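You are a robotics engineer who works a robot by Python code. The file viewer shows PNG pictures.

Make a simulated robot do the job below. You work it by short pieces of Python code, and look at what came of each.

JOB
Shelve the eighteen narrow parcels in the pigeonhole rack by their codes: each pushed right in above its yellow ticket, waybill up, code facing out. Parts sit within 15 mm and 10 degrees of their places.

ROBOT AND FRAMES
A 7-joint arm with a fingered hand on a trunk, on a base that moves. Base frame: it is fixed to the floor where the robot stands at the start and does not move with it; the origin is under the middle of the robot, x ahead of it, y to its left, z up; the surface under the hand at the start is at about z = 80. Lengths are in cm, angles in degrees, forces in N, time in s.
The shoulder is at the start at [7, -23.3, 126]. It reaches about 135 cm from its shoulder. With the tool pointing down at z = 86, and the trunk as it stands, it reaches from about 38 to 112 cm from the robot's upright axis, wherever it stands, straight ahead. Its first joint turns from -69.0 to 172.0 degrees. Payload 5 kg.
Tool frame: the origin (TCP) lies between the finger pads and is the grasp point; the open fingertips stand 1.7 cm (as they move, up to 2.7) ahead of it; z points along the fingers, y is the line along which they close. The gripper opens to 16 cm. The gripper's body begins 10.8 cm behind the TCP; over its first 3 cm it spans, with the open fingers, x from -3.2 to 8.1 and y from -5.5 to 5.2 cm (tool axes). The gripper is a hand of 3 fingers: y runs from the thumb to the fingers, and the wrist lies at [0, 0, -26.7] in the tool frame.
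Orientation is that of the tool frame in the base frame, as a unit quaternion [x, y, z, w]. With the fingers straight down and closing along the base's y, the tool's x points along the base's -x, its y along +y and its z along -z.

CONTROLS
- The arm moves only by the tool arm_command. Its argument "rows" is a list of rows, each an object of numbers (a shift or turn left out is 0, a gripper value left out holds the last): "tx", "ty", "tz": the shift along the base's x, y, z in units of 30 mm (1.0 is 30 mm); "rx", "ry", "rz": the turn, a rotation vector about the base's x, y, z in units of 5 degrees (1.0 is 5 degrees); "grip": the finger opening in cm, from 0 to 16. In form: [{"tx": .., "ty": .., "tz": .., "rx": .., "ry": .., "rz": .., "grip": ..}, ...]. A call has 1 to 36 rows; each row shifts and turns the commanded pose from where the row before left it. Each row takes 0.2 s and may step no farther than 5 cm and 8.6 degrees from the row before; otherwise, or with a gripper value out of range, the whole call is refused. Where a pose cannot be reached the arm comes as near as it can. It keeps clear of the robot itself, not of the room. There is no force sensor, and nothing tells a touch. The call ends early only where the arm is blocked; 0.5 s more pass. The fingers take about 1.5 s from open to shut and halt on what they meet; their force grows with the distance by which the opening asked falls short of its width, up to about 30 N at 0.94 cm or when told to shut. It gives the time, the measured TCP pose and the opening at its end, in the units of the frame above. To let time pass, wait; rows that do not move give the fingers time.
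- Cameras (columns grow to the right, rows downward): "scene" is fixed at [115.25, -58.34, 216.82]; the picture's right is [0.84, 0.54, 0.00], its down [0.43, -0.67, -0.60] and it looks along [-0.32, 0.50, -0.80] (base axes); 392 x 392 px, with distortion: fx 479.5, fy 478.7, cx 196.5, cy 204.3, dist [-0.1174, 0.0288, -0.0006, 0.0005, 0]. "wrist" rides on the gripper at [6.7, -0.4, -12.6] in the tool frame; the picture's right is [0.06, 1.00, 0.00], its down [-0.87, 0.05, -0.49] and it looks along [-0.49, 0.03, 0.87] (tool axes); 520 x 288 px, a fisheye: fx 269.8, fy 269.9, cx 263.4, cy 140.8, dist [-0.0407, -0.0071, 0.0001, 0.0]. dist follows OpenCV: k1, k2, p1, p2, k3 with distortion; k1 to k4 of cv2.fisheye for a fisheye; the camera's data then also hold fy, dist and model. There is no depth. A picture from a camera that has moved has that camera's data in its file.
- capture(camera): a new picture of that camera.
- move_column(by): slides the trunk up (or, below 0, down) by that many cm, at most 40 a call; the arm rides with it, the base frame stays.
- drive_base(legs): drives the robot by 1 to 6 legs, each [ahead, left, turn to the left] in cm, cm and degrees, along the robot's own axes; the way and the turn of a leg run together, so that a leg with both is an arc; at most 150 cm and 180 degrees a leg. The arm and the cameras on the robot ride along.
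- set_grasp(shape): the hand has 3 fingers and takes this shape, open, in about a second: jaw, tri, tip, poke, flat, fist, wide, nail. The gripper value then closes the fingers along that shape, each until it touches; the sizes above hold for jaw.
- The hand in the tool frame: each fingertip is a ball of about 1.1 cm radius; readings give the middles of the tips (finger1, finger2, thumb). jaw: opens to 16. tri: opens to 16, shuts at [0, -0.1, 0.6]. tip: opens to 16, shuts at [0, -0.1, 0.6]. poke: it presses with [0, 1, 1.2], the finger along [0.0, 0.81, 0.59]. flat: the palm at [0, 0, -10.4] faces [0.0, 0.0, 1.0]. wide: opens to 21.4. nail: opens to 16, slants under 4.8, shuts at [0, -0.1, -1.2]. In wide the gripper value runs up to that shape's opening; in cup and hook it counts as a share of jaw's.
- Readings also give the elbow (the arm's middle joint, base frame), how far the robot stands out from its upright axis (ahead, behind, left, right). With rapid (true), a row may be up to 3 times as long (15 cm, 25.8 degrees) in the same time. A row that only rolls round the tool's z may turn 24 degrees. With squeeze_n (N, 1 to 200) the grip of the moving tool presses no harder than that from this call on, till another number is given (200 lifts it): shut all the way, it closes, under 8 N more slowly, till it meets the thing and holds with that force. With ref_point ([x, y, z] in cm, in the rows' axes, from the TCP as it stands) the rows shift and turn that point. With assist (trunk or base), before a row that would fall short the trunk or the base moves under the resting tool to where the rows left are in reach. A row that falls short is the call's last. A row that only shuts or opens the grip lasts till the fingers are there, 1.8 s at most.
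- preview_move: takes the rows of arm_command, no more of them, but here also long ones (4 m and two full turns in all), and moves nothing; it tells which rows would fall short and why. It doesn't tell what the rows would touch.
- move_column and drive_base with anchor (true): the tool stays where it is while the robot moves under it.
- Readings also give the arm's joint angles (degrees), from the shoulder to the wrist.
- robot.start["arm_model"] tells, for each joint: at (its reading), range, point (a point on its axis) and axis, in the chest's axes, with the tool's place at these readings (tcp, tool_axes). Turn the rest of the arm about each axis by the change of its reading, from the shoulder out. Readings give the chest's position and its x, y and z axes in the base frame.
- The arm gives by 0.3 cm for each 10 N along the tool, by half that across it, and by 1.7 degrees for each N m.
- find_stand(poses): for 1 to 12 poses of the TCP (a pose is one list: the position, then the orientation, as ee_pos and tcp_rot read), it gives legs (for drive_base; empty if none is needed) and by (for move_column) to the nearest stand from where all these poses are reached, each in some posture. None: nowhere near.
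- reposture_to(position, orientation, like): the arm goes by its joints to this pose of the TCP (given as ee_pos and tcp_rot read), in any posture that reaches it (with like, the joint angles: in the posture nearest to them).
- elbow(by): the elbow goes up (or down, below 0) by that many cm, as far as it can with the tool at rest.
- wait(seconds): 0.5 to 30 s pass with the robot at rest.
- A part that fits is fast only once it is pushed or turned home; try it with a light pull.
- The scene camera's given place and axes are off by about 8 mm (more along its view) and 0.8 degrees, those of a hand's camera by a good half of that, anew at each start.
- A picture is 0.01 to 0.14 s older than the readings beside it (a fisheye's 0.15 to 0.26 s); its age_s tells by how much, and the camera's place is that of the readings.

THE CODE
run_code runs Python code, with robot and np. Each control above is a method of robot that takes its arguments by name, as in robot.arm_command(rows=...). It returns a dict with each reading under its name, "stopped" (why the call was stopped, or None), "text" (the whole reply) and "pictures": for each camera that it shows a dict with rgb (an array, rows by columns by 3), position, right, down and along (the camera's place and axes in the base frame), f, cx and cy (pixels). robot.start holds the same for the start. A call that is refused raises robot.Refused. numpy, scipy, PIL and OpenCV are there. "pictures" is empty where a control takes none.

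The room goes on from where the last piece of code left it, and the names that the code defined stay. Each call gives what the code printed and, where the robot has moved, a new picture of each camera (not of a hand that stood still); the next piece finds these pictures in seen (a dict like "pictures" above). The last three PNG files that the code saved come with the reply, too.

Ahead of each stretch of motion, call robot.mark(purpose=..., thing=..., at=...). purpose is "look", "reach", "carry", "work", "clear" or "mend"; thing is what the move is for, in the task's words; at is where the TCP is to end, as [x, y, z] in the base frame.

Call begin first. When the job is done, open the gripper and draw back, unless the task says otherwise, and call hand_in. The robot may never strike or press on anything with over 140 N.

Request:
begin()

```text
The code runs in /workdir/runs/start0.
t: 0.0
ee_pos: [44.72, 38.02, 122.0]
tcp_rot: [0.0, 1.0, 0.0, -0.001]
opening: 15.97
shape: jaw
fingertips: [[1.48, 9.07, 0.72], [-1.62, 9.06, 0.82], [-0.01, -9.21, 0.48]]
joint angles: [133.6, -14.2, -90.0, 94.3, -73.3, 40.7, 114.7]
elbow: [45.75, -5.96, 163.01]
trunk travel left (down, up): [-65.0, 29.0]
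robot x, y, heading: [-0.14, 0.02, -0.1]
stands out: [55.8, 28.0, 48.3, 31.7]
chest position: [0.52, -0.06, 125.99]
chest axes: [[1.0, 0.0, -0.0035], [0.0, 1.0, -0.0001], [0.0035, 0.0001, 1.0]]
at 0 s; pictures: scene, wrist
```

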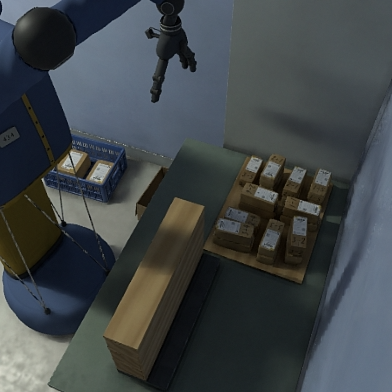

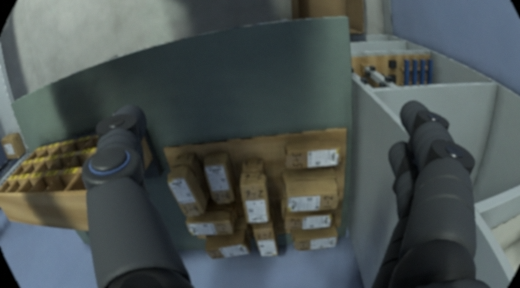

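```python
import cv2, numpy as np, os, json
from PIL import Image
print(os.getcwd())
st=robot.start
for k,v in st.items():
    if k!='pictures': print(k,':',v)
for c,p in st['pictures'].items():
    print(c,{k:(v if k!='rgb' else v.shape) for k,v in p.items()})
def up(img,s=3,name='a.png',crop=None):
    if crop is not None:
        x0,y0,x1,y1=crop; img=img[y0:y1,x0:x1]
    Image.fromarray(cv2.resize(img,None,fx=s,fy=s,interpolation=cv2.INTER_CUBIC)).save(name)
up(st['pictures']['scene']['rgb'],3,'s.png')
up(st['pictures']['wrist']['rgb'],3,'w.png')
up(st['pictures']['scene']['rgb'],7,'s2.png',(190,140,350,300))
```

```text
/workdir/runs/start0
stopped : None
text : t: 0.0
ee_pos: [44.72, 38.02, 122.0]
tcp_rot: [0.0, 1.0, 0.0, -0.001]
opening: 15.97
shape: jaw
fingertips: [[1.48, 9.07, 0.72], [-1.62, 9.06, 0.82], [-0.01, -9.21, 0.48]]
joint angles: [133.6, -14.2, -90.0, 94.3, -73.3, 40.7, 114.7]
elbow: [45.75, -5.96, 163.01]
trunk travel left (down, up): [-65.0, 29.0]
robot x, y, heading: [-0.14, 0.02, -0.1]
stands out: [55.8, 28.0, 48.3, 31.7]
chest position: [0.52, -0.06, 125.99]
chest axes: [[1.0, 0.0, -0.0035], [0.0, 1.0, -0.0001], [0.0035, 0.0001, 1.0]]
t : 0.0
ee_pos : [44.72, 38.02, 122.0]
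tcp_rot : [0.0, 1.0, 0.0, -0.001]
opening : 15.97
shape : jaw
fingertips : [[1.48, 9.07, 0.72], [-1.62, 9.06, 0.82], [-0.01, -9.21, 0.48]]
joint angles : [133.6, -14.2, -90.0, 94.3, -73.3, 40.7, 114.7]
elbow : [45.75, -5.96, 163.01]
trunk travel left (down, up) : [-65.0, 29.0]
robot x, y, heading : [-0.14, 0.02, -0.1]
stands out : [55.8, 28.0, 48.3, 31.7]
chest position : [0.52, -0.06, 125.99]
chest axes : [[1.0, 0.0, -0.0035], [0.0, 1.0, -0.0001], [0.0035, 0.0001, 1.0]]
arm_model : {'at': [133.56, -14.16, -89.97, 94.33, -73.32, 40.68, 114.71], 'range': [[-66.0, 170.0], [-23.0, 147.0], [-147.0, 147.0], [2.0, 144.0], [-84.0, 84.0], [-115.0, 115.0], [-172.0, 172.0]], 'point': [[6.56, -14.54, 0.07], [6.56, -23.34, 0.07], [18.36, -19.22, 11.37], [45.22, -5.95, 37.1], [38.07, 35.47, 30.3], [43.7, 38.04, 23.18], [43.73, 38.05, 17.69]], 'axis': [[0.0, -1.0, -0.0001], [0.6917, 0.0001, -0.7222], [0.7003, 0.2445, 0.6707], [-0.6916, -0.0006, 0.7223], [0.6849, 0.317, 0.656], [-0.4182, 0.9083, -0.0022], [0.0059, 0.0003, -1.0]], 'slides': [False, False, False, False, False, False, False], 'tcp': [43.85, 38.05, -3.49], 'tool_axes': [[-1.0, -0.0003, -0.0059], [-0.0003, 1.0, 0.0003], [0.0059, 0.0003, -1.0]]}
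scene {'position': array([115.25, -58.34, 216.82]), 'right': array([0.8408, 0.5413, 0.    ]), 'down': array([ 0.4335, -0.6733, -0.5989]), 'along': array([-0.3242,  0.5036, -0.8008]), 'f': 479.5, 'cx': 196.5, 'cy': 204.3, 'fy': 478.7, 'dist': array([-0.1174,  0.0288, -0.0006,  0.0005,  0.    ]), 'model': 'radial', 'age_s': 0.047, 'rgb': (392, 392, 3)}
wrist {'position': array([ 37.91,  37.72, 134.69]), 'right': array([-6.390e-02,  9.979e-01, -7.000e-04]), 'down': array([0.8693, 0.056 , 0.4911]), 'along': array([ 0.4901,  0.0307, -0.8711]), 'f': 269.8, 'cx': 263.4, 'cy': 140.8, 'fy': 269.9, 'dist': array([-0.0407, -0.0071,  0.0001,  0.    ]), 'model': 'fisheye', 'age_s': 0.188, 'rgb': (288, 520, 3)}
at 0 s; pictures: s.png, w.png, s2.png
```

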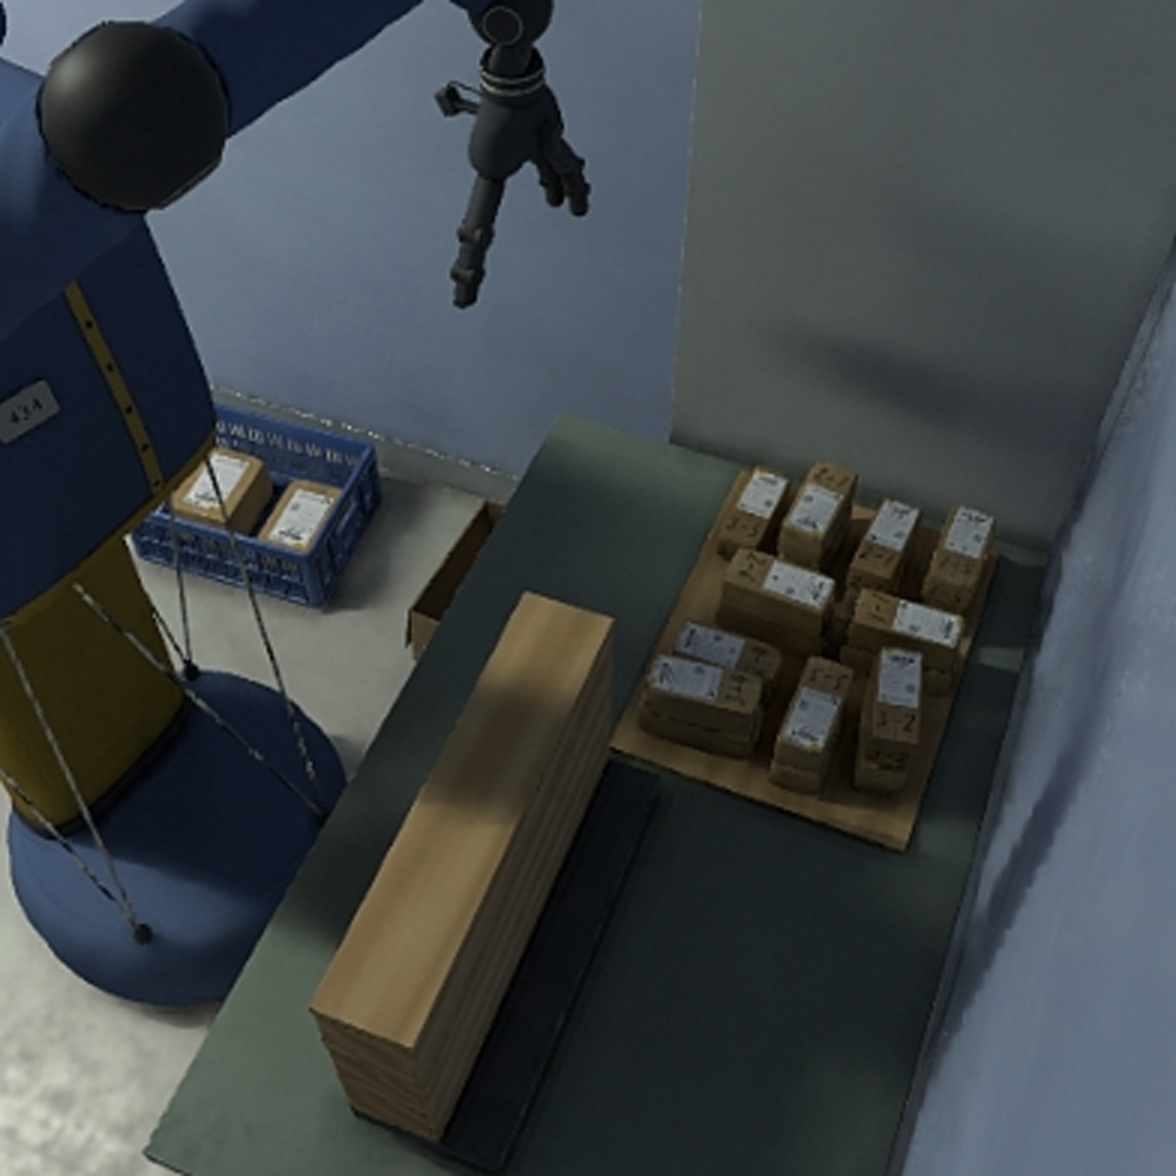

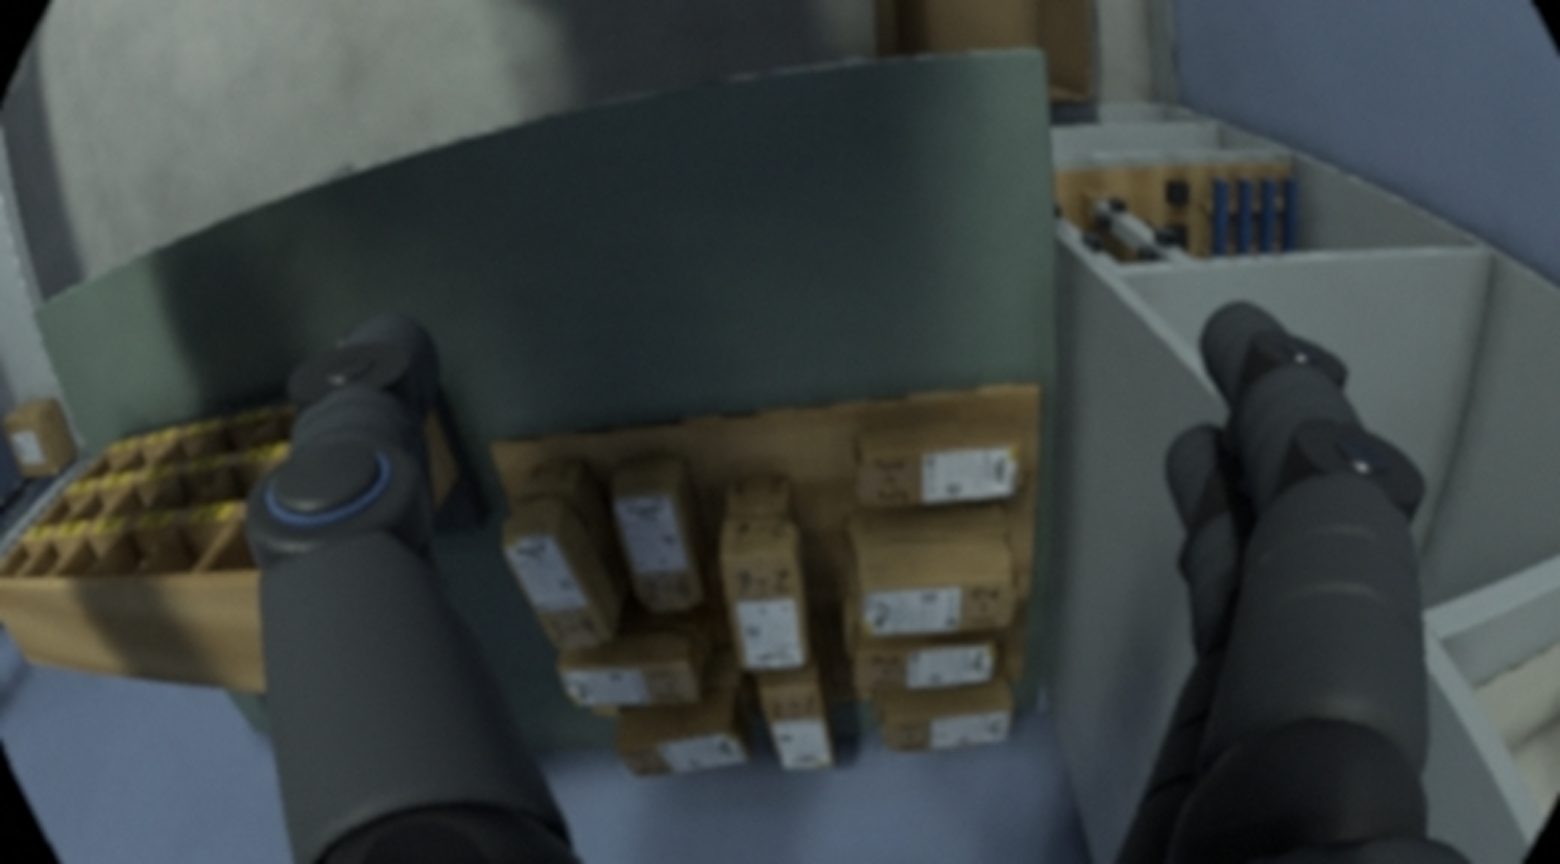

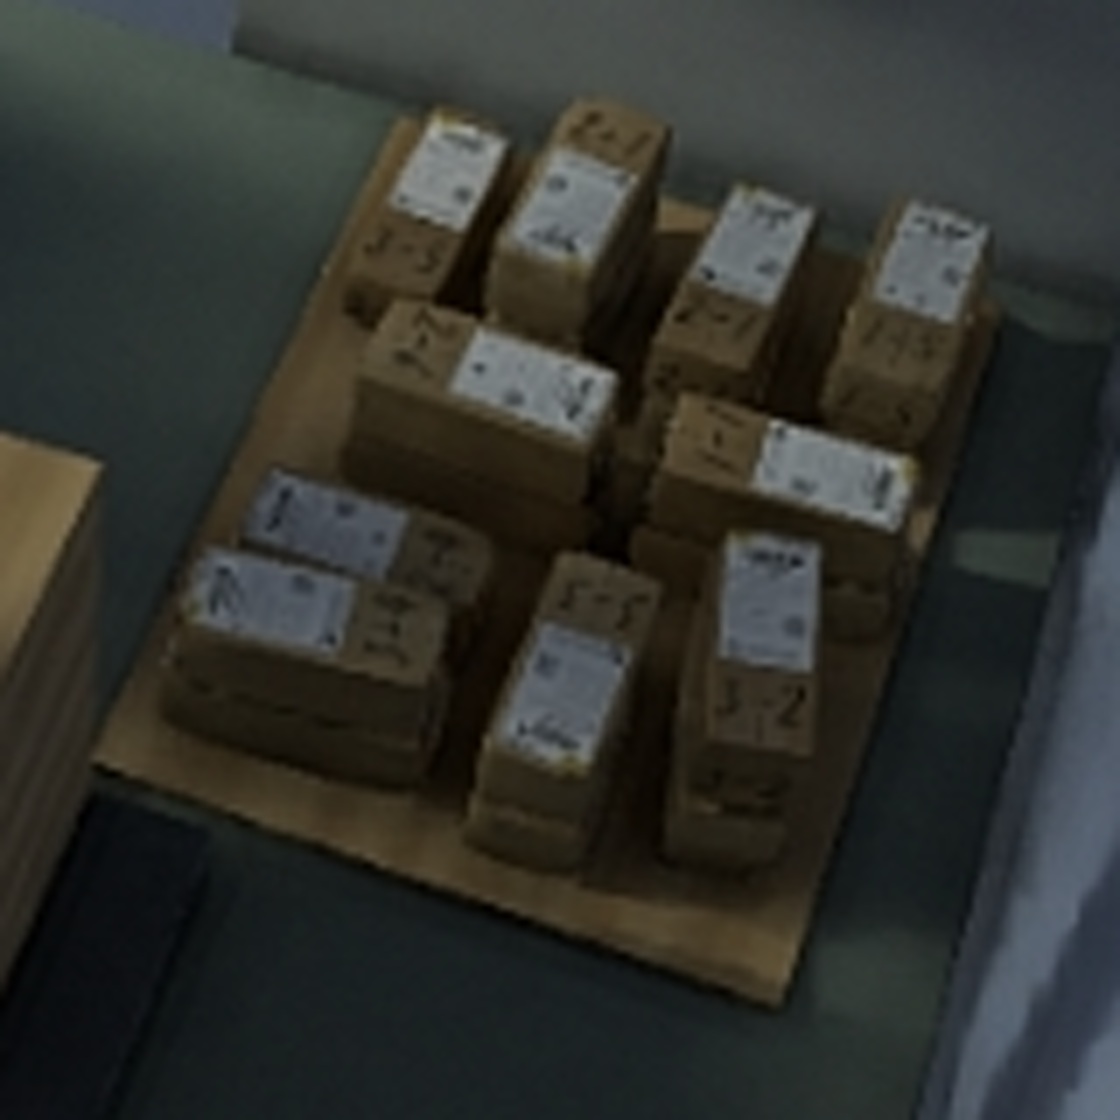

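```python
from scipy.spatial.transform import Rotation as Rot
from scipy.optimize import least_squares
def Rc(p): 
    M=np.array([p['right'],p['down'],p['along']],float)
    U,_,Vt=np.linalg.svd(M); return U@Vt
def Kof(p): return np.array([[p['f'],0,p['cx']],[0,p['fy'],p['cy']],[0,0,1.]])
def proj(p,X):
    X=np.atleast_2d(np.array(X,float)); c=(X-p['position'])@Rc(p).T
    d=p['dist']
    if p['model']=='fisheye':
        r=np.hypot(c[:,0],c[:,1]); th=np.arctan2(r,c[:,2])
        td=th*(1+d[0]*th**2+d[1]*th**4+d[2]*th**6+d[3]*th**8)
        s=td/np.maximum(r,1e-9)
        return np.c_[p['f']*c[:,0]*s+p['cx'],p['fy']*c[:,1]*s+p['cy']]
    x=c[:,0]/c[:,2];y=c[:,1]/c[:,2];r2=x*x+y*y
    k=1+d[0]*r2+d[1]*r2*r2+d[4]*r2**3
    xd=x*k+2*d[2]*x*y+d[3]*(r2+2*x*x); yd=y*k+d[2]*(r2+2*y*y)+2*d[3]*x*y
    return np.c_[p['f']*xd+p['cx'],p['fy']*yd+p['cy']]
def ray(p,uv):
    uv=np.atleast_2d(np.array(uv,float)); d=p['dist']
    if p['model']=='fisheye':
        x=(uv[:,0]-p['cx'])/p['f'];y=(uv[:,1]-p['cy'])/p['fy'];td=np.hypot(x,y);th=td.copy()
        for _ in range(20):
            f=th*(1+d[0]*th**2+d[1]*th**4+d[2]*th**6+d[3]*th**8)-td
            df=1+3*d[0]*th**2+5*d[1]*th**4+7*d[2]*th**6+9*d[3]*th**8
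            th=th-f/df
        s=np.sin(th)/np.maximum(td,1e-9)
        c=np.c_[x*s,y*s,np.cos(th)]
    else:
        n=cv2.undistortPoints(uv.reshape(-1,1,2),Kof(p),np.array(d)).reshape(-1,2)
        c=np.c_[n,np.ones(len(n))]; c/=np.linalg.norm(c,axis=1)[:,None]
    return c@Rc(p)
def onplane(p,uv,val,ax=2):
    r=ray(p,uv); t=(val-p['position'][ax])/r[:,ax]; return p['position']+r*t[:,None]
def tri(obs):
    A=np.zeros((3,3));b=np.zeros(3)
    for p,uv in obs:
        r=ray(p,uv)[0];M=np.eye(3)-np.outer(r,r);A+=M;b+=M@p['position']
    X=np.linalg.solve(A,b)
    return X,[np.round(proj(p,X)[0]-uv,1) for p,uv in obs]
S0=st['pictures']['scene'];W0=st['pictures']['wrist']
np.set_printoptions(precision=2,suppress=True,linewidth=160)
def u(x,y,s=3,o=(0,0)): return np.array([(x+.5)/s-.5+o[0],(y+.5)/s-.5+o[1]])
print('table corner',tri([(S0,u(560,417)),(W0,u(1043,50))]))
print('table corner2',tri([(S0,u(146,1155)),(W0,u(37,315))]))
print('board corner',tri([(S0,u(610,748)),(W0,u(492,443))]))
print('board corner',tri([(S0,u(400,118,7,(190,140))),(W0,u(1038,385))]))
print('board',onplane(S0,[u(610,748),u(905,850),u(997,555)],81))
print('rack base',onplane(S0,[u(352,1112),u(440,1140),u(497,1172),u(660,772)],80.5))
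for z in (100,105,110,115): print(z,onplane(S0,[u(311,1008),u(413,1046),u(613,619),u(526,592)],z))
def ortho(p,org,ex,ey,w,h,s):
    a,b=np.meshgrid(np.arange(int(w*s))/s,np.arange(int(h*s))/s)
    X=np.array(org,float)+a[...,None]*np.array(ex,float)+b[...,None]*np.array(ey,float)
    uv=proj(p,X.reshape(-1,3)).reshape(a.shape+(2,)).astype(np.float32)
    return cv2.remap(p['rgb'],uv[...,0],uv[...,1],cv2.INTER_CUBIC)
def gam(im,g=0.7,mx=None):
    mx=mx or np.percentile(im,99.7)
    return (np.clip(im/mx,0,1)**g*255).astype(np.uint8)
Image.fromarray(gam(ortho(S0,[110,60,89],[0,-1,0],[-1,0,0],60,60,18))).save('o1.png')
Image.fromarray(gam(ortho(W0,[110,60,89],[0,-1,0],[-1,0,0],60,60,18))).save('o2.png')
```

```text
table corner (array([38.11, 54.95, 78.26]), [array([ 1.4, -0.5]), array([-1.9, -2.1])])
table corner2 (array([ 59.88, -48.41,  78.59]), [array([4.6, 0.9]), array([-2.1, -2.4])])
board corner (array([72.02, 14.17, 79.25]), [array([ 2.2, -0.6]), array([-2. , -2.1])])
board corner (array([63.72, 58.28, 79.91]), [array([ 1. , -0.8]), array([-1.6, -1.3])])
board [[ 72.09  12.68  81.  ]
 [105.16  18.8   81.  ]
 [ 97.34  61.69  81.  ]]
rack base [[ 73.09 -34.87  80.5 ]
 [ 81.69 -32.42  80.5 ]
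 [ 87.9  -31.95  80.5 ]
 [ 78.18  13.29  80.5 ]]
100 [[ 70.67 -33.04 100.  ]
 [ 79.95 -30.95 100.  ]
 [ 70.22  15.81 100.  ]
 [ 60.87  13.9  100.  ]]
105 [[ 72.57 -34.13 105.  ]
 [ 81.46 -32.12 105.  ]
 [ 72.15  12.64 105.  ]
 [ 63.2   10.81 105.  ]]
110 [[ 74.48 -35.21 110.  ]
 [ 82.97 -33.29 110.  ]
 [ 74.07   9.46 110.  ]
 [ 65.52   7.72 110.  ]]
115 [[ 76.39 -36.29 115.  ]
 [ 84.48 -34.46 115.  ]
 [ 76.     6.29 115.  ]
 [ 67.85   4.63 115.  ]]
at 0 s; pictures: o1.png, o2.png
```

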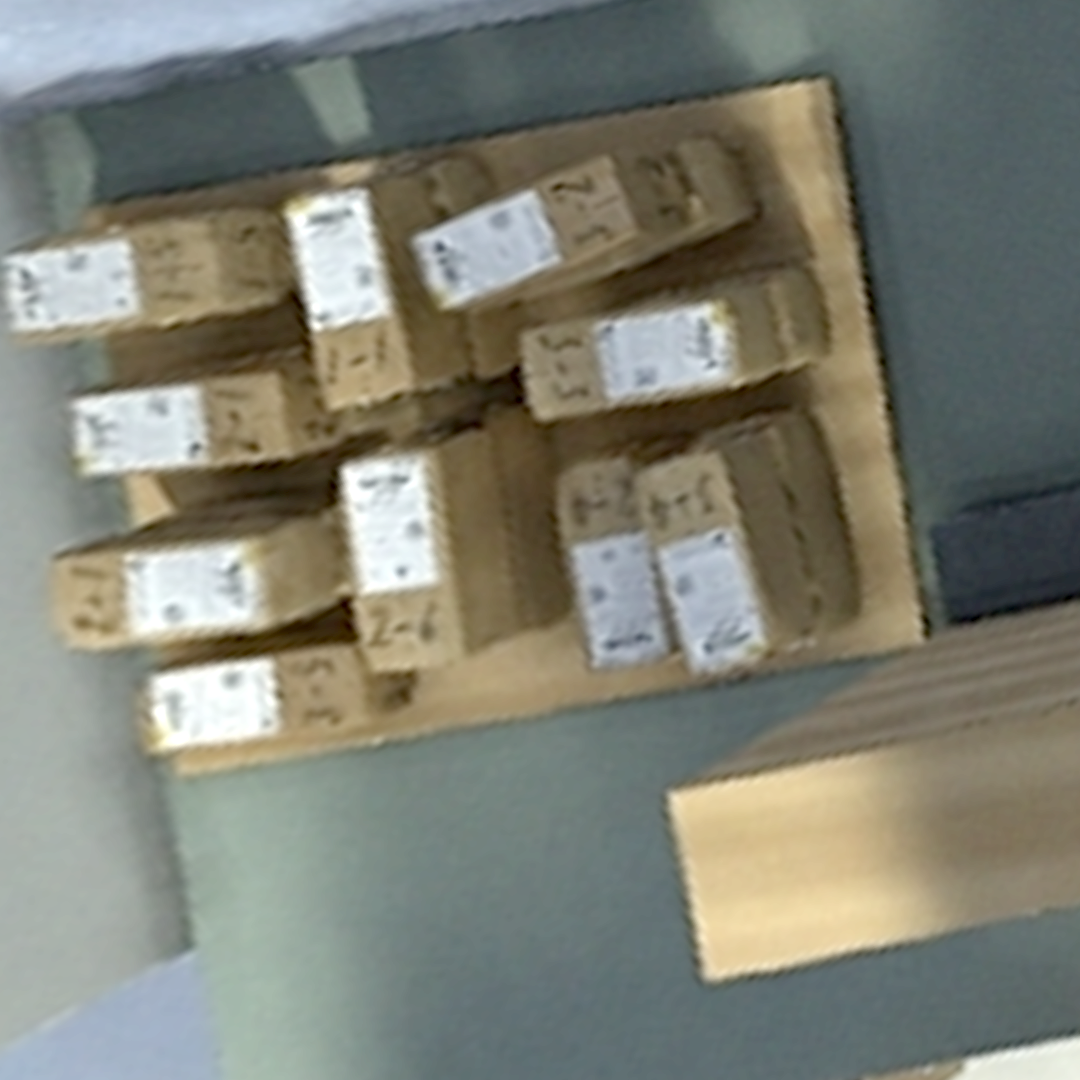

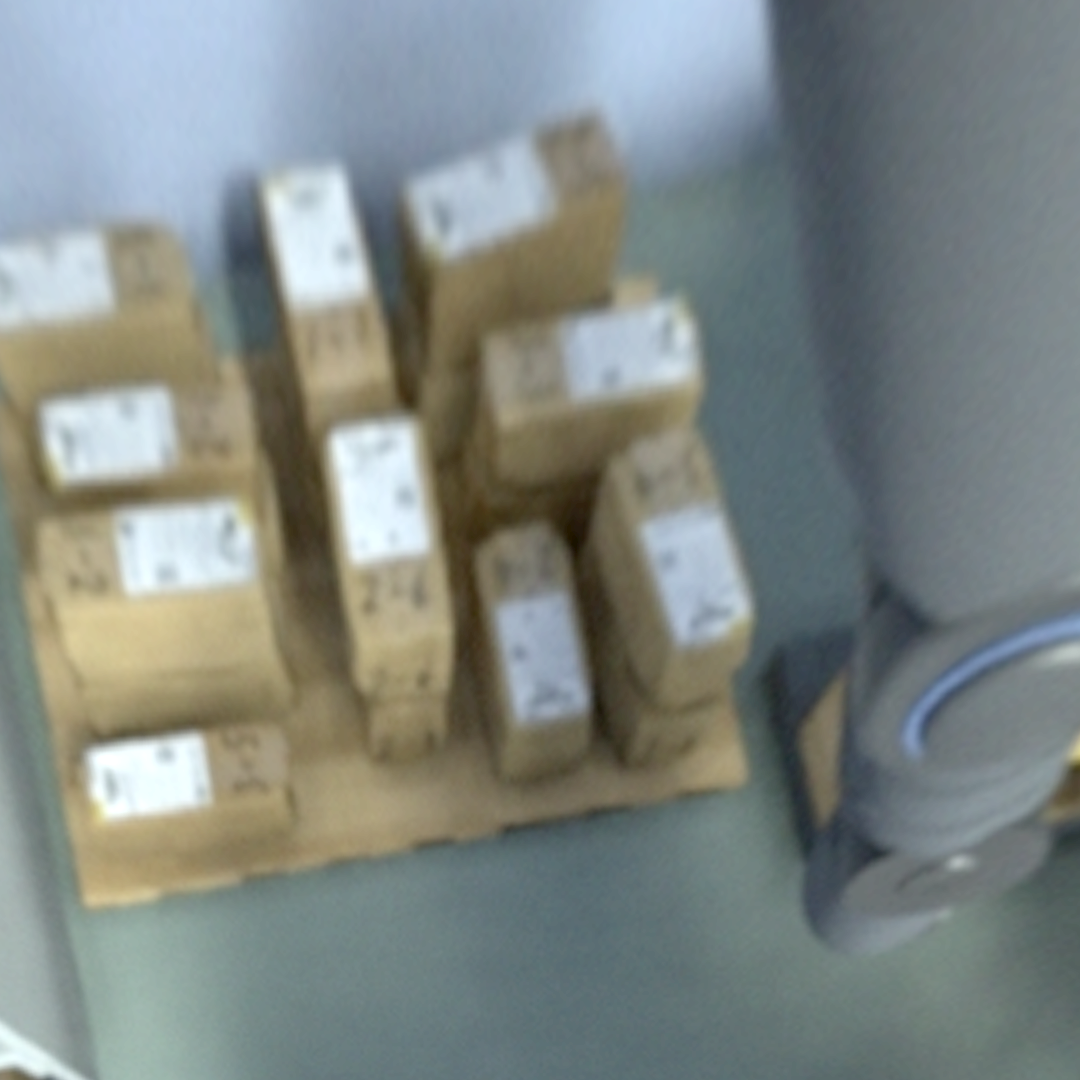

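```python
def o2uv(p,x,y,z=89,org=(110,60),s=18): return proj(p,[org[0]-y/s,org[1]-x/s,z])[0]
pairs={'A wb':[((272,658),(203,730)),((280,733),(212,803))],
'B wb':[((124,553),(116,512)),((132,638),(125,596))],
'C wb':[((200,385),(168,387)),((208,462),(178,465))],
'D wb':[((132,240),(105,232)),((142,317),(115,310))],
'E wb':[((358,597),(352,566)),((442,588),(432,553))],
'F wb':[((313,333),(290,308)),((393,320),(370,297))],
'G wb':[((572,543),(495,602)),((648,533),(570,592))],
'H wb':[((660,543),(640,522)),((735,527),(718,504))],
'I wb':[((594,320),(562,320)),((603,400),(572,402))],
'J wb':[((535,188),(533,137)),((562,260),(557,210))]}
for k,v in pairs.items():
    print(k,[tri([(S0,o2uv(S0,*a)),(W0,o2uv(W0,*b))]) for a,b in v])
print(proj(S0,[[44.72-1.48,38.02+9.07,122-.72],[44.72+1.62,38.02+9.06,122-.82],[44.72,38.02-9.21,122-.48]]))
print(u(554,196),u(579,205),u(464,296))
print(proj(W0,[[44.72-1.48,38.02+9.07,122-.72],[44.72+1.62,38.02+9.06,122-.82],[44.72,38.02-9.21,122-.48]]))
print(u(1243,345),u(1205,465),u(395,355))
am=st['arm_model']
AT=np.array(am['at']);RNG=np.array(am['range']);PT=np.array(am['point']);AX=np.array(am['axis']);AX/=np.linalg.norm(AX,axis=1)[:,None]
TCP0=np.array(am['tcp']);TA0=np.array(am['tool_axes']).T
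def rod(a,t):
    K=np.array([[0,-a[2],a[1]],[a[2],0,-a[0]],[-a[1],a[0],0]]);return np.eye(3)+np.sin(t)*K+(1-np.cos(t))*K@K
def fk(q,full=False):
    R=np.eye(3);t=np.zeros(3);ps=[];axs=[]
    for i in range(7):
        ps.append(R@PT[i]+t);axs.append(R@AX[i])
        Ri=rod(AX[i],np.radians(q[i]-AT[i]));ti=PT[i]-Ri@PT[i]
        t=R@ti+t;R=R@Ri
    if full: return R@TCP0+t,R@TA0,np.array(ps),np.array(axs)
    return R@TCP0+t,R@TA0
p,R,ps,axs=fk(np.zeros(7),True);print(p,R,ps,axs,sep='\n')
print(robot.find_stand(poses=[[93,53,89,0,1,0,0],[65,-30,85,0,1,0,0]]))
import multiprocessing; print(multiprocessing.cpu_count())
```

```text
A wb [(array([72.12, 49.28, 84.45]), [array([ 1.3, -1.1]), array([-2. , -1.8])]), (array([67.77, 48.8 , 84.36]), [array([ 1.2, -0.9]), array([-1.9, -1.7])])]
B wb [(array([79.76, 52.56, 90.4 ]), [array([ 1.1, -1.1]), array([-1.7, -1.4])]), (array([75.14, 52.02, 90.53]), [array([ 1.1, -1.1]), array([-1.9, -1.6])])]
C wb [(array([88.61, 50.25, 88.34]), [array([ 1.3, -1.3]), array([-1.9, -1.6])]), (array([84.3 , 49.74, 88.33]), [array([ 1.2, -1.2]), array([-1.9, -1.6])])]
D wb [(array([96.74, 53.65, 88.78]), [array([ 1.2, -1.4]), array([-1.7, -1.4])]), (array([92.45, 53.1 , 88.76]), [array([ 1.2, -1.3]), array([-1.7, -1.4])])]
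E wb [(array([77.28, 39.98, 89.93]), [array([ 1.2, -0.9]), array([-1.7, -1.6])]), (array([77.86, 35.52, 89.91]), [array([ 1.7, -1.1]), array([-2.3, -2.1])])]
F wb [(array([91.75, 43.23, 89.33]), [array([ 1.6, -1.5]), array([-2.1, -1.8])]), (array([92.49, 38.85, 89.22]), [array([ 1.7, -1.4]), array([-2.1, -1.9])])]
G wb [(array([79.11, 31.53, 85.23]), [array([ 1.9, -1.1]), array([-2.3, -2.2])]), (array([79.71, 27.08, 85.27]), [array([ 1.9, -1. ]), array([-2.1, -2. ])])]
H wb [(array([80.23, 23.98, 89.12]), [array([ 2.1, -1. ]), array([-2.3, -2.3])]), (array([81.16, 19.72, 89.2 ]), [array([ 2.1, -1. ]), array([-2.2, -2.2])])]
I wb [(array([92.37, 28.18, 88.31]), [array([ 1.8, -1.2]), array([-1.9, -1.8])]), (array([87.88, 27.64, 88.26]), [array([ 1.7, -1. ]), array([-1.8, -1.7])])]
J wb [(array([99.94, 30.14, 90.23]), [array([ 1.6, -1.2]), array([-1.7, -1.6])]), (array([96.02, 28.78, 90.17]), [array([ 1.9, -1.4]), array([-2. , -1.9])])]
[[185.73  64.85]
 [193.78  68.32]
 [156.13  97.32]]
[184.33  65.  ] [192.67  68.  ] [154.33  98.33]
[[410.5  117.52]
 [396.25 159.17]
 [111.98 123.78]]
[414.   114.67] [401.33 154.67] [131.33 118.  ]
[   7.03  -23.35 -134.61]
[[ 0.  1.  0.]
 [ 1. -0. -0.]
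 [-0.  0. -1.]]
[[   6.56  -14.54    0.07]
 [   6.56  -23.34    0.07]
 [   6.62  -23.34  -16.78]
 [  10.53  -23.34  -56.08]
 [   6.91  -23.35  -98.5 ]
 [   6.94  -23.34 -107.94]
 [   6.96  -23.35 -113.43]]
[[ 0. -1. -0.]
 [-1.  0. -0.]
 [ 0.  0. -1.]
 [-0. -1. -0.]
 [-1.  0. -0.]
 [-0. -1.  0.]
 [ 0. -0. -1.]]
{'stopped': None, 'text': 'legs: [[15.0, 15.0, 0.0], [0.0, 0.0, 15.0]]\nby: 0.0', 'legs': [[15.0, 15.0, 0.0], [0.0, 0.0, 15.0]], 'by': 0.0, 'pictures': {}}
2
at 0 s; pictures: scene, wrist
```

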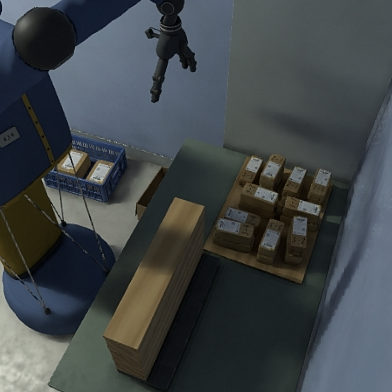

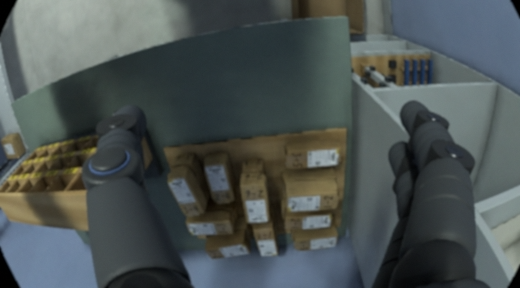

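```python
TH=np.radians(11.8)
def setframe(th):
    global TH,EU,EV,RT
    TH=th;EU=np.array([np.cos(TH),np.sin(TH),0]);EV=np.array([-np.sin(TH),np.cos(TH),0]);RT=np.c_[EU,EV,[0,0,1]]
setframe(TH)
def T2B(X): return np.array(X,float)@RT.T
def B2T(X): return np.array(X,float)@RT
print('crate',B2T(onplane(S0,[u(135,565),u(320,606),u(380,500)],0)))
print('box',B2T(onplane(S0,[u(410,610),u(490,502)],20)),B2T(onplane(S0,[u(413,660)],0)))
print('box w',B2T(onplane(W0,[u(880,10),u(1090,95)],20)))
print('wall',B2T(onplane(S0,[u(380,472),u(500,503)],0)))
print('shelf',B2T(onplane(S0,[u(672,440),u(740,460),u(1040,560)],79)),B2T(onplane(W0,[u(1058,240),u(1050,600)],79)))
print('shelf edge',[ (np.round(B2T(onplane(S0,[u(700,5)],z)),1)) for z in (120,130,140,150)])
print('back wall',B2T(onplane(S0,[u(1047,570),u(895,1170)],79)))
# batched FK / IK
def brod(a,t):
    K=np.array([[0,-a[2],a[1]],[a[2],0,-a[0]],[-a[1],a[0],0]])
    return np.eye(3)+np.sin(t)[:,None,None]*K+(1-np.cos(t))[:,None,None]*(K@K)
def bfk(q):
    n=len(q);R=np.tile(np.eye(3),(n,1,1));t=np.zeros((n,3));ps=np.zeros((n,7,3));axs=np.zeros((n,7,3))
    for i in range(7):
        ps[:,i]=R@PT[i]+t;axs[:,i]=R@AX[i]
        Ri=brod(AX[i],np.radians(q[:,i]-AT[i]));ti=PT[i]-Ri@PT[i]
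        t=np.einsum('nij,nj->ni',R,ti)+t;R=R@Ri
    return R@TCP0+t,R@TA0,ps,axs
MID=RNG.mean(1);HALF=(RNG[:,1]-RNG[:,0])/2
def bik(P,Rr,q0,it=60,ns=0.3,free7=True):
    q=q0.copy()
    for k in range(it):
        p,R,ps,axs=bfk(q)
        e=np.c_[(P-p),30*Rot.from_matrix(Rr@R.transpose(0,2,1)).as_rotvec()]
        nrm=np.linalg.norm(e,axis=1,keepdims=True);e=e*np.minimum(1,20/np.maximum(nrm,1e-9))
        J=np.concatenate([np.cross(axs,p[:,None]-ps),30*axs],2).transpose(0,2,1)
        Jp=J.transpose(0,2,1)@np.linalg.inv(J@J.transpose(0,2,1)+4*np.eye(6))
        x=(q-MID)/HALF;g=-x**5*(ns if k<it-6 else 0)
        if free7:g[:,6]=0
        dq=np.einsum('nij,nj->ni',Jp,e)+g-np.einsum('nij,nj->ni',Jp@J,g)
        q=q+np.degrees(dq)
        if free7:q[:,6]=(q[:,6]+180)%360-180
        q[:,:6]=np.clip(q[:,:6],RNG[:6,0],RNG[:6,1])
    p,R,ps,axs=bfk(q)
    err=np.linalg.norm(np.c_[(P-p),30*Rot.from_matrix(Rr@R.transpose(0,2,1)).as_rotvec()],axis=1)
    return q,err,ps
def toolR(phi,alpha):
    # phi: direction (deg, table frame) in which the code end points; camera on the code side; returns base-frame matrix
    c=np.array([np.cos(np.radians(phi)),np.sin(np.radians(phi)),0]);a=np.radians(alpha);Z=np.array([0,0,1.])
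    z=-np.cos(a)*Z-np.sin(a)*c; x=np.cos(a)*c-np.sin(a)*Z
    return RT@np.c_[x,np.cross(z,x),z]
cent={'A':(69.9,50.5),'B':(77.2,50.3),'C':(86.3,51.5),'D':(94.4,55),'E':(79,38),'F':(93.6,41.2),'G':(77.8,29),'H':(79,21.5),'I':(90.4,26.3),'J':(97.5,31)}
for k,v in cent.items(): print(k,B2T([*v,0])[:2])
```

```text
crate [[-44.62  50.     0.  ]
 [ -5.77  54.11   0.  ]
 [ -6.86  82.32  -0.  ]]
box [[18.99 46.47 20.  ]
 [22.05 73.98 20.  ]] [[16.12 49.12  0.  ]]
box w [[45.93 41.27 20.  ]
 [60.41 71.01 20.  ]]
wall [[-10.23  89.18  -0.  ]
 [ 16.01  90.17  -0.  ]]
shelf [[ 63.76  46.19  79.  ]
 [ 73.21  45.99  79.  ]
 [113.25  43.43  79.  ]] [[63.26 46.45 79.  ]
 [98.73 46.6  79.  ]]
shelf edge [array([[ 53.3,  82.2, 120. ]]), array([[ 58.2,  65.4, 130. ]]), array([[ 63.2,  48.5, 140. ]]), array([[ 68.1,  31.7, 150. ]])]
back wall [[114.36  42.15  79.  ]
 [114.36 -35.5   79.  ]]
A [78.75 35.14]
B [85.85 33.45]
C [95.01 32.76]
D [103.65  34.53]
E [85.1  21.04]
F [100.05  21.19]
G [82.09 12.48]
H [81.73  4.89]
I [93.87  7.26]
J [101.78  10.41]
at 0 s; pictures: none, as the robot has not moved
```

```python
import time
centT={k:B2T([*v,0])[:2] for k,v in cent.items()}
phi_top={'A':-90,'B':90,'C':-90,'D':-90,'E':180,'F':180,'G':0,'H':0,'I':90,'J':-80}
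poses=[];names=[]
for k,cxy in centT.items():
    for lay,phis in (('t',[phi_top[k]]),('b',[phi_top[k]+180] if k not in 'AG' else [])):
        for ph in phis:
            c=np.array([np.cos(np.radians(ph)),np.sin(np.radians(ph))])
            al=30
            if k in 'BCD' and np.sin(np.radians(ph))>.5: al=3
            if k=='F' and np.cos(np.radians(ph))>.5: al=10
            for dz in (0,14):
                poses.append((T2B([*(cxy+3.2*c),(87 if lay=='t' else 82.5)+dz]),toolR(ph,al)));names.append(k+lay+str(dz))
for v in (-6,-25,-44):
    for z in (83,100):
        for uu in (52,62):
            poses.append((T2B([uu,v,z]),toolR(180,30)));names.append(f'r{v},{z},{uu}')
PP=np.array([p for p,_ in poses]);RR=np.array([r for _,r in poses])
def evalstand(uu,vv,hd,col):
    c=T2B([uu,vv,126+col]);Rz=Rot.from_euler('z',hd+np.degrees(TH),degrees=True).as_matrix()
    P=(PP-c)@Rz;R=Rz.T@RR
    q0=np.tile([60,30,-20,70,0,0,0.],(len(P),1))
    q,err,ps=bik(P,R,q0,45)
    m=np.minimum(q-RNG[:,0],RNG[:,1]-q)[:,:6].min(1)
    m=np.where(err>.5,-err*5,m)
    return m,q,ps,err
res=[];t0=time.time()
for uu in (5,11,17):
  for vv in (-6,6,17):
    for hd in (0,25,50,75):
      for col in (-15,0,15):
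        m,q,ps,err=evalstand(uu,vv,hd,col)
        rad=np.hypot(ps[:,5,0],ps[:,5,1]).min()
        res.append((m.min(),np.sort(m)[:8].mean(),uu,vv,hd,col,rad,names[m.argmin()]))
res.sort(key=lambda r:-r[0]-r[1])
for r in res[:20]: print(np.round(r[:7],1),r[7])
print(time.time()-t0)
```

```text
[-125.9  -72.9    5.    17.    25.    15.    41.4] Ht14
[-135.8  -68.7    5.    17.     0.    15.    40.8] Ht14
[-131.1  -75.3    5.     6.    25.    15.    36.3] r-6,100,52
[-150.1  -64.3    5.    -6.    25.    15.    33.7] r-25,100,52
[-140.5  -91.5    5.     6.    75.    15.    37.1] It14
[-155.4  -88.5   11.    -6.    25.    15.    27.7] r-25,100,52
[-148.8 -100.    11.     6.     0.    15.    30.1] Ht14
[-145.  -105.8   17.    17.    50.    15.    33. ] It14
[-152.4 -103.4    5.    -6.    50.    15.    35. ] r-25,100,52
[-161.2  -96.9   11.    17.     0.    15.    35.7] Ht14
[-160.6  -97.7   11.    17.    25.    15.    36.7] r-6,100,52
[-172.4  -96.8   11.     6.    25.    15.    31.8] r-6,100,52
[-158.4 -116.5   17.    -6.     0.    15.    21.7] r-25,100,52
[-166.6 -109.5   11.    -6.    50.    15.    29.2] r-25,100,52
[-171.  -110.7   11.     6.    75.    15.    26.6] It14
[-167.  -122.4   17.    -6.    50.    15.    22.8] r-25,100,62
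[-174.8 -119.1    5.     6.     0.     0.    39.5] Ht14
[-174.2 -123.5   17.     6.    50.    15.    26.7] r-6,100,62
[-173.1 -125.9   17.     6.     0.    15.    25.2] Ht14
[-180.1 -119.7   17.     6.    25.    15.    26.5] r-6,100,52
3.2634670734405518
at 0 s; pictures: none, as the robot has not moved
```

```python
seeds=np.array([[60,30,-20,70,0,0,0],[120,0,-90,90,-60,40,0],[100,40,-60,60,-30,-60,0],[20,60,20,90,0,-60,0],[60,80,-90,80,-40,0,0],[120,100,-130,60,0,60,0],[0,20,0,110,0,-40,0.]])
def multi(P,R,it=50):
    n=len(P);k=len(seeds)
    q,err,ps=bik(np.repeat(P,k,0),np.repeat(R,k,0),np.tile(seeds,(n,1)),it,ns=0.1)
    m=np.minimum(q-RNG[:,0],RNG[:,1]-q)[:,:6].min(1);m=np.where(err>.7,-err,m).reshape(n,k)
    i=m.argmax(1)+np.arange(n)*k
    return m.max(1),q[i],ps[i],err[i]
def evalstand(uu,vv,hd,col):
    c=T2B([uu,vv,126+col]);Rz=Rot.from_euler('z',hd+np.degrees(TH),degrees=True).as_matrix()
    return multi((PP-c)@Rz,Rz.T@RR)
m,q,ps,err=evalstand(11,17,25,0)
for n_,a,b in zip(names,m,q): print(n_,round(a,1),np.round(b))
```

```text
At0 22.1 [ 77.  57. -83. 122. -60.  -7.  -5.]
At14 19.3 [ 94.  58. -87. 125. -64.   4.   4.]
Bt0 15.3 [ 107.   27. -120.  100.  -69.   11. -174.]
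Bt14 13.6 [ 120.   26. -122.  102.  -70.   23. -174.]
Bb0 31.6 [ 81.  58. -93. 112. -52.  -2. -14.]
Bb14 25.3 [ 95.  58. -95. 116. -59.   6.  -5.]
Ct0 29.4 [ 87.  56. -95. 102. -55.   6. -18.]
Ct14 23.3 [100.  56. -97. 104. -61.  14. -12.]
Cb0 14.9 [ 101.   27. -120.   86.  -69.   11.  174.]
Cb14 12.6 [ 114.   26. -123.   89.  -71.   21.  175.]
Dt0 29.0 [ 88.  50. -96.  88. -55.  12. -24.]
Dt14 23.3 [100.  50. -99.  90. -61.  19. -20.]
Db0 13.9 [  99.   22. -121.   70.  -70.   16.  163.]
Db14 11.2 [ 111.   21. -125.   73.  -73.   26.  164.]
Et0 8.3 [ 109.   39. -126.  132.  -76.  -31.  116.]
Et14 7.6 [ 126.   39. -125.  135.  -76.  -16.  116.]
Eb0 13.3 [ 103.   36. -129.   85.  -71.   41. -111.]
Eb14 9.8 [ 116.   35. -133.   89.  -74.   50. -111.]
Ft0 11.0 [ 100.   47. -113.  114.  -73.  -30.   90.]
Ft14 8.3 [ 117.   46. -119.  116.  -76.  -17.   93.]
Fb0 12.0 [ 100.   36. -122.   75.  -72.   24. -117.]
Fb14 8.9 [113. -14. 128.  78.  72.  35. -33.]
Gt0 9.1 [ 109.   46. -129.   95.  -75.   39. -113.]
Gt14 5.0 [ 123.   44. -135.   97.  -79.   49. -114.]
Ht0 4.1 [ 109.   53. -129.   97.  -80.   36. -119.]
Ht14 0.1 [ 126.   50. -138.   99.  -84.   46. -120.]
Hb0 4.1 [  95.   64. -116.  140.  -80.  -44.  101.]
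Hb14 -2.0 [ 122.   63. -124.  144.  -83.  -26.  106.]
It0 2.1 [ 112.   29. -139.   96.  -82.   13.  171.]
It14 0.4 [ 126.   27. -143.   99.  -84.   23.  167.]
Ib0 29.5 [ 80.  77. -93. 104. -54.  13. -37.]
Ib14 30.7 [-35. 112.  20. 109. -41.  26. -24.]
Jt0 22.0 [ 90.  67. -99.  89. -62.  24. -49.]
Jt14 15.9 [-39. 131.  10.  95. -20.  44. -23.]
Jb0 2.4 [ 105.   27. -135.   85.  -82.    6.  157.]
Jb14 0.8 [ 118.   25. -140.   89.  -83.   16.  155.]
r-6,83,52 -23.5 [ 84. -23. 147. 144. -17. -99. 164.]
r-6,83,62 -14.7 [ -26.   -2.   22.  144.   21. -103. -103.]
r-6,100,52 -38.7 [  99.  -23.  138.  144.  -56. -115. -159.]
r-6,100,62 -22.6 [  54.  -23.   85.  144.  -42. -115. -125.]
r-25,83,52 -9.3 [  43.   -8.  117.  144.   -7. -115.  179.]
r-25,83,62 -4.3 [-60.  39.  63. 144. -78. -35.  28.]
r-25,100,52 -18.7 [ 89. 147. -76. 144. -70.  -5.  38.]
r-25,100,62 -13.0 [ 72. 135. -73. 144. -60. -13.  46.]
r-44,83,52 9.2 [  28.  132. -117.  135.   22.  -11.    3.]
r-44,83,62 13.1 [  39.  131. -105.  131.    2.  -13.   12.]
r-44,100,52 -7.2 [-66.  26. 105. 139. -84.   2.   9.]
r-44,100,62 1.7 [ 82. 145. -82. 135. -59.  -2.  16.]
at 0 s; pictures: none, as the robot has not moved
```

```python
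res=[];t0=time.time()
for uu in (-12,-4,4,12):
  for vv in (4,17):
    for hd in (0,30,60):
      for col in (0,14,27):
        m,q,ps,err=evalstand(uu,vv,hd,col)
        isr=np.array([n[0]=='r' for n in names])
        res.append((m.min(),np.sort(m)[:8].mean(),uu,vv,hd,col,m[isr].min(),m[~isr].min(),[names[i] for i in np.argsort(m)[:4]]))
res.sort(key=lambda r:-r[0]-r[1])
for r in res[:25]: print(np.round(r[:8],1),r[8])
print(time.time()-t0)
```

```text
[ -1.3   5.8 -12.   17.   60.   27.    3.9  -1.3] ['It14', 'Eb14', 'r-6,100,52', 'Gt14']
[-1.3  4.5 -4.  17.  30.  27.  -1.3  1.2] ['r-6,100,52', 'It14', 'Eb0', 'It0']
[-3.   4.  -4.  17.  60.  27.  -1.7 -3. ] ['It14', 'r-6,100,52', 'Jb14', 'Eb14']
[ -3.    2.3 -12.    4.   60.   27.    0.   -3. ] ['Db0', 'It14', 'r-6,100,52', 'Gt14']
[-7.   2.4 -4.   4.  60.  27.  -7.  -0.9] ['r-6,100,52', 'It14', 'Jb14', 'r-6,100,62']
[-4.8  0.2 -4.   4.  30.  27.  -1.2 -4.8] ['Db0', 'Eb14', 'Fb0', 'r-6,100,52']
[-7.7  2.9  4.  17.  30.  27.  -7.7  2. ] ['r-6,100,52', 'r-6,100,62', 'It14', 'r-25,100,52']
[-6.7  1.6 12.  17.   0.  27.  -6.7  2.7] ['r-6,100,52', 'r-25,100,52', 'r-6,100,62', 'Jb14']
[-5.8  0.5  4.  17.  60.  27.  -5.8 -5.1] ['r-6,100,52', 'It14', 'Jb14', 'r-6,100,62']
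[-5.7 -0.3  4.  17.   0.  27.   0.4 -5.7] ['Eb14', 'Db0', 'Fb0', 'r-6,100,52']
[-7.5  0.6  4.   4.  30.  27.  -7.5  2. ] ['r-6,100,52', 'r-25,100,52', 'r-6,100,62', 'r-25,100,62']
[ -8.8  -0.9 -12.   17.   60.   14.   -4.7  -8.8] ['It14', 'r-6,100,52', 'Jb14', 'It0']
[-7.5 -2.8 12.  17.  60.  27.  -7.5 -7.1] ['r-25,100,52', 'It14', 'r-6,100,52', 'r-6,100,62']
[ -7.8  -3.3 -12.   17.   30.   14.   -3.1  -7.8] ['Ht14', 'Gt14', 'Gt0', 'r-6,100,52']
[-11.9   0.3  12.   17.   30.   27.  -11.9   2.7] ['r-6,100,52', 'r-6,100,62', 'r-25,100,52', 'It14']
[-10.9  -1.9 -12.    4.   60.   14.  -10.9  -4.4] ['r-6,100,52', 'It14', 'r-25,100,52', 'Jb14']
[-11.6  -1.8  12.    4.   30.   27.  -11.6   3.5] ['r-6,100,52', 'r-25,100,52', 'r-6,100,62', 'r-25,100,62']
[-12.3  -1.1   4.    4.   60.   27.  -12.3  -1. ] ['r-6,100,52', 'r-6,100,62', 'r-25,100,52', 'It14']
[-12.9  -1.6  -4.   17.   30.   14.  -12.9   0. ] ['r-6,100,52', 'r-25,100,52', 'r-6,100,62', 'Ht14']
[-12.1  -2.7   4.   17.    0.   14.  -12.1  -3.6] ['r-6,100,52', 'r-25,100,52', 'Eb14', 'Eb0']
[-11.2  -4.1  12.    4.    0.   27.   -6.5 -11.2] ['Db14', 'Db0', 'r-25,100,52', 'r-6,100,52']
[-11.8  -3.5  -4.    4.   30.   14.  -11.8  -3.2] ['r-6,100,52', 'r-25,100,52', 'Eb0', 'r-6,100,62']
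[-10.5  -6.2 -12.    4.   30.    0.   -9.1 -10.5] ['It14', 'r-6,100,52', 'r-25,100,52', 'Ht14']
[-13.7  -4.7  12.    4.   60.   27.  -13.7  -1. ] ['r-6,100,52', 'r-6,100,62', 'r-25,100,52', 'r-44,100,52']
[-12.9  -7.3 -12.   17.   30.    0.  -10.2 -12.9] ['Ht14', 'r-6,100,52', 'Gt14', 'Ht0']
7.610964298248291
at 0 s; pictures: none, as the robot has not moved
```

```python
seeds=np.array([[60,30,-40,70,0,0,0],[120,0,-90,90,-60,40,0],[100,40,-100,60,-50,0,0],[60,80,-90,100,-40,0,0],[20,60,-60,120,-20,-40,0.]])
res=[];t0=time.time()
for uu in (-12,-8,-4,0,4):
  for vv in (10,17):
    for hd in (20,30,40,50,60):
      for col in (22,28):
        m,q,ps,err=evalstand(uu,vv,hd,col)
        res.append((m.min(),np.sort(m)[:8].mean(),uu,vv,hd,col,m[isr].min(),m[~isr].min(),[names[i] for i in np.argsort(m)[:4]]))
res.sort(key=lambda r:-r[0]-r[1])
for r in res[:12]: print(np.round(r[:8],1),r[8])
m,q,ps,err=evalstand(*res[0][2:6])
for n_,a,b,e in zip(names,m,q,ps): print(n_,round(a,1),np.round(b),np.round(e[3]))
```

```text
[ 0.   3.9 -8.  17.  50.  28.   1.   0. ] ['Ht14', 'It14', 'r-6,100,52', 'Gt14']
[-2.   4.1 -4.  17.  40.  28.  -2.   0.4] ['r-6,100,52', 'It14', 'Ht14', 'Jb14']
[-1.2  2.9 -8.  10.  50.  28.  -1.2 -0.8] ['r-6,100,52', 'Fb0', 'It14', 'Ht14']
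[-1.2  2.6 -8.  10.  60.  28.  -1.2 -1. ] ['r-6,100,52', 'It14', 'Ht14', 'Gt14']
[-2.1  3.  -4.  17.  50.  28.  -2.1  0. ] ['r-6,100,52', 'Ht14', 'It14', 'Jb14']
[ -1.8   2.5 -12.   17.   60.   28.    4.2  -1.8] ['Ht14', 'It14', 'Gt14', 'Fb0']
[-2.   2.3 -8.  17.  60.  28.  -1.  -2. ] ['Ht14', 'It14', 'r-44,100,52', 'Gt14']
[ -2.    2.2 -12.   10.   60.   28.    1.9  -2. ] ['Fb0', 'It14', 'Gt14', 'Ht14']
[-4.   4.   0.  17.  30.  28.  -4.   1.9] ['r-6,100,52', 'It14', 'Jb14', 'r-6,100,62']
[-3.5  2.6 -4.  10.  40.  28.  -3.5  0.1] ['r-6,100,52', 'Fb0', 'It14', 'r-25,100,52']
[-5.2  4.   4.  17.  20.  28.  -5.2  3.1] ['r-6,100,52', 'r-25,100,52', 'It14', 'r-6,100,62']
[ -3.    1.5 -12.   17.   60.   22.    0.   -3. ] ['It14', 'Gt14', 'Eb14', 'r-6,100,52']
At0 50.7 [ 47.  76. -83.  93. -29.   3. -29.] [ 19. -77. -11.]
At14 41.0 [ 56.  83. -80. 103. -40.   3. -24.] [ 15. -79.  -5.]
Bt0 21.3 [  76.   54. -108.   73.  -63.   -1.  160.] [ 41. -67. -10.]
Bt14 13.2 [  90.   59. -112.   82.  -71.    2.  164.] [ 39. -69.  -1.]
Bb0 55.7 [ 52.  72. -91.  80. -26.  12. -32.] [ 23. -75. -13.]
Bb14 47.9 [ 65.  80. -93.  91. -36.  10. -29.] [ 19. -78.  -6.]
Ct0 51.8 [ 60.  69. -94.  68. -32.  20. -35.] [ 27. -75. -12.]
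Ct14 40.4 [ 71.  77. -93.  78. -44.  18. -34.] [ 22. -77.  -5.]
Cb0 23.7 [  72.   46. -108.   49.  -60.    8.  147.] [ 45. -62. -14.]
Cb14 15.7 [  84.   53. -111.   62.  -68.    7.  151.] [ 43. -66.  -5.]
Dt0 45.6 [ 63.  60. -96.  48. -37.  31. -41.] [ 34. -70. -14.]
Dt14 36.3 [ 74.  68. -95.  60. -48.  26. -41.] [ 30. -74.  -7.]
Db0 31.7 [ 43.  25.  18.  34. -15. -83.  35.] [ 44. -48. -34.]
Db14 15.2 [  82.   41. -116.   35.  -69.   19.  138.] [ 50. -58.  -8.]
Et0 40.1 [ 53.  75. -91. 104. -44. -46.  67.] [ 21. -77. -11.]
Et14 22.2 [ 71.  81. -96. 114. -62. -42.  78.] [ 18. -78.  -4.]
Eb0 12.6 [  70.   43. -134.   31.  -67.   59. -139.] [ 46. -59. -17.]
Eb14 7.0 [  86.   53. -131.   50.  -77.   48. -139.] [ 42. -67.  -5.]
Ft0 43.8 [ 59.  71. -93.  85. -40. -33.  56.] [ 25. -75. -11.]
Ft14 29.4 [ 72.  78. -94.  94. -55. -32.  61.] [ 21. -77.  -5.]
Fb0 7.3 [  68.   40. -140.   18.  -47.   55. -127.] [ 47. -57. -19.]
Fb14 13.5 [  82.   50. -123.   34.  -70.   34. -142.] [ 44. -65.  -7.]
Gt0 12.8 [  75.   59. -123.   51.  -71.   42. -140.] [ 37. -70. -10.]
Gt14 2.7 [  92.   66. -128.   63.  -81.   38. -139.] [ 32. -73.  -1.]
Ht0 12.4 [  74.   64. -123.   52.  -72.   41. -144.] [ 33. -72. -10.]
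Ht14 0.0 [  91.   71. -124.   63.  -84.   34. -145.] [ 27. -76.  -2.]
Hb0 37.5 [ -2.  84. -49. 107. -22. -44.  50.] [  9. -79.  -9.]
Hb14 26.1 [ 59.  95. -99. 118. -37. -42.  60.] [  5. -80.   0.]
It0 6.6 [  74.   55. -116.   57.  -77.   -4.  147.] [ 40. -67. -11.]
It14 0.0 [  93.   60. -127.   70.  -84.   -2.  150.] [ 37. -70.  -1.]
Ib0 61.5 [ 38.  80. -85.  65. -22.  33. -43.] [ 15. -78. -10.]
Ib14 50.7 [ 15.  90. -51.  77. -33.  30. -44.] [ 10. -80.  -2.]
Jt0 42.0 [  59.   70. -102.   44.  -36.   47.  -59.] [ 25. -75. -12.]
Jt14 29.8 [ 72.  79. -98.  55. -54.  40. -66.] [ 20. -78.  -5.]
Jb0 20.3 [ 24.  34.   3.  54.   8. -95.  11.] [ 29. -55. -41.]
Jb14 6.5 [  23.   37.    7.   68.    2. -109.   12.] [ 28. -57. -40.]
r-6,83,52 18.0 [  12.   87. -103.  126.   37.  -58.   22.] [  7. -79.  -7.]
r-6,83,62 23.9 [-13.  92. -65. 120.  13. -51.  40.] [  8. -80.  -2.]
r-6,100,52 1.0 [  87.  127. -140.  143.  -15.  -57.   24.] [-25. -70.  -1.]
r-6,100,62 8.8 [  68.  114. -120.  135.  -21.  -49.   43.] [-13. -76.   6.]
r-25,83,52 28.1 [-22.  91. -88. 116.  50. -40.  26.] [  6. -80.  -2.]
r-25,83,62 33.5 [-17.  96. -83. 110.  34. -35.  38.] [  8. -80.   2.]
r-25,100,52 12.7 [-18. 108. -99. 131.  58. -35.  23.] [ 10. -78.  13.]
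r-25,100,62 19.2 [-15. 114. -91. 125.  39. -31.  38.] [ 11. -76.  19.]
r-44,83,52 24.9 [-28.  88. -97.  98.  59. -28.  37.] [  4. -79.  -5.]
r-44,83,62 36.8 [ -10.   92. -107.   93.   47.  -23.   45.] [  5. -80.  -1.]
r-44,100,52 17.5 [ -15.  103. -118.  112.   67.  -22.   33.] [  7. -79.  10.]
r-44,100,62 32.8 [  -9.  108. -111.  107.   51.  -17.   42.] [  7. -78.  15.]
at 0 s; pictures: none, as the robot has not moved
```

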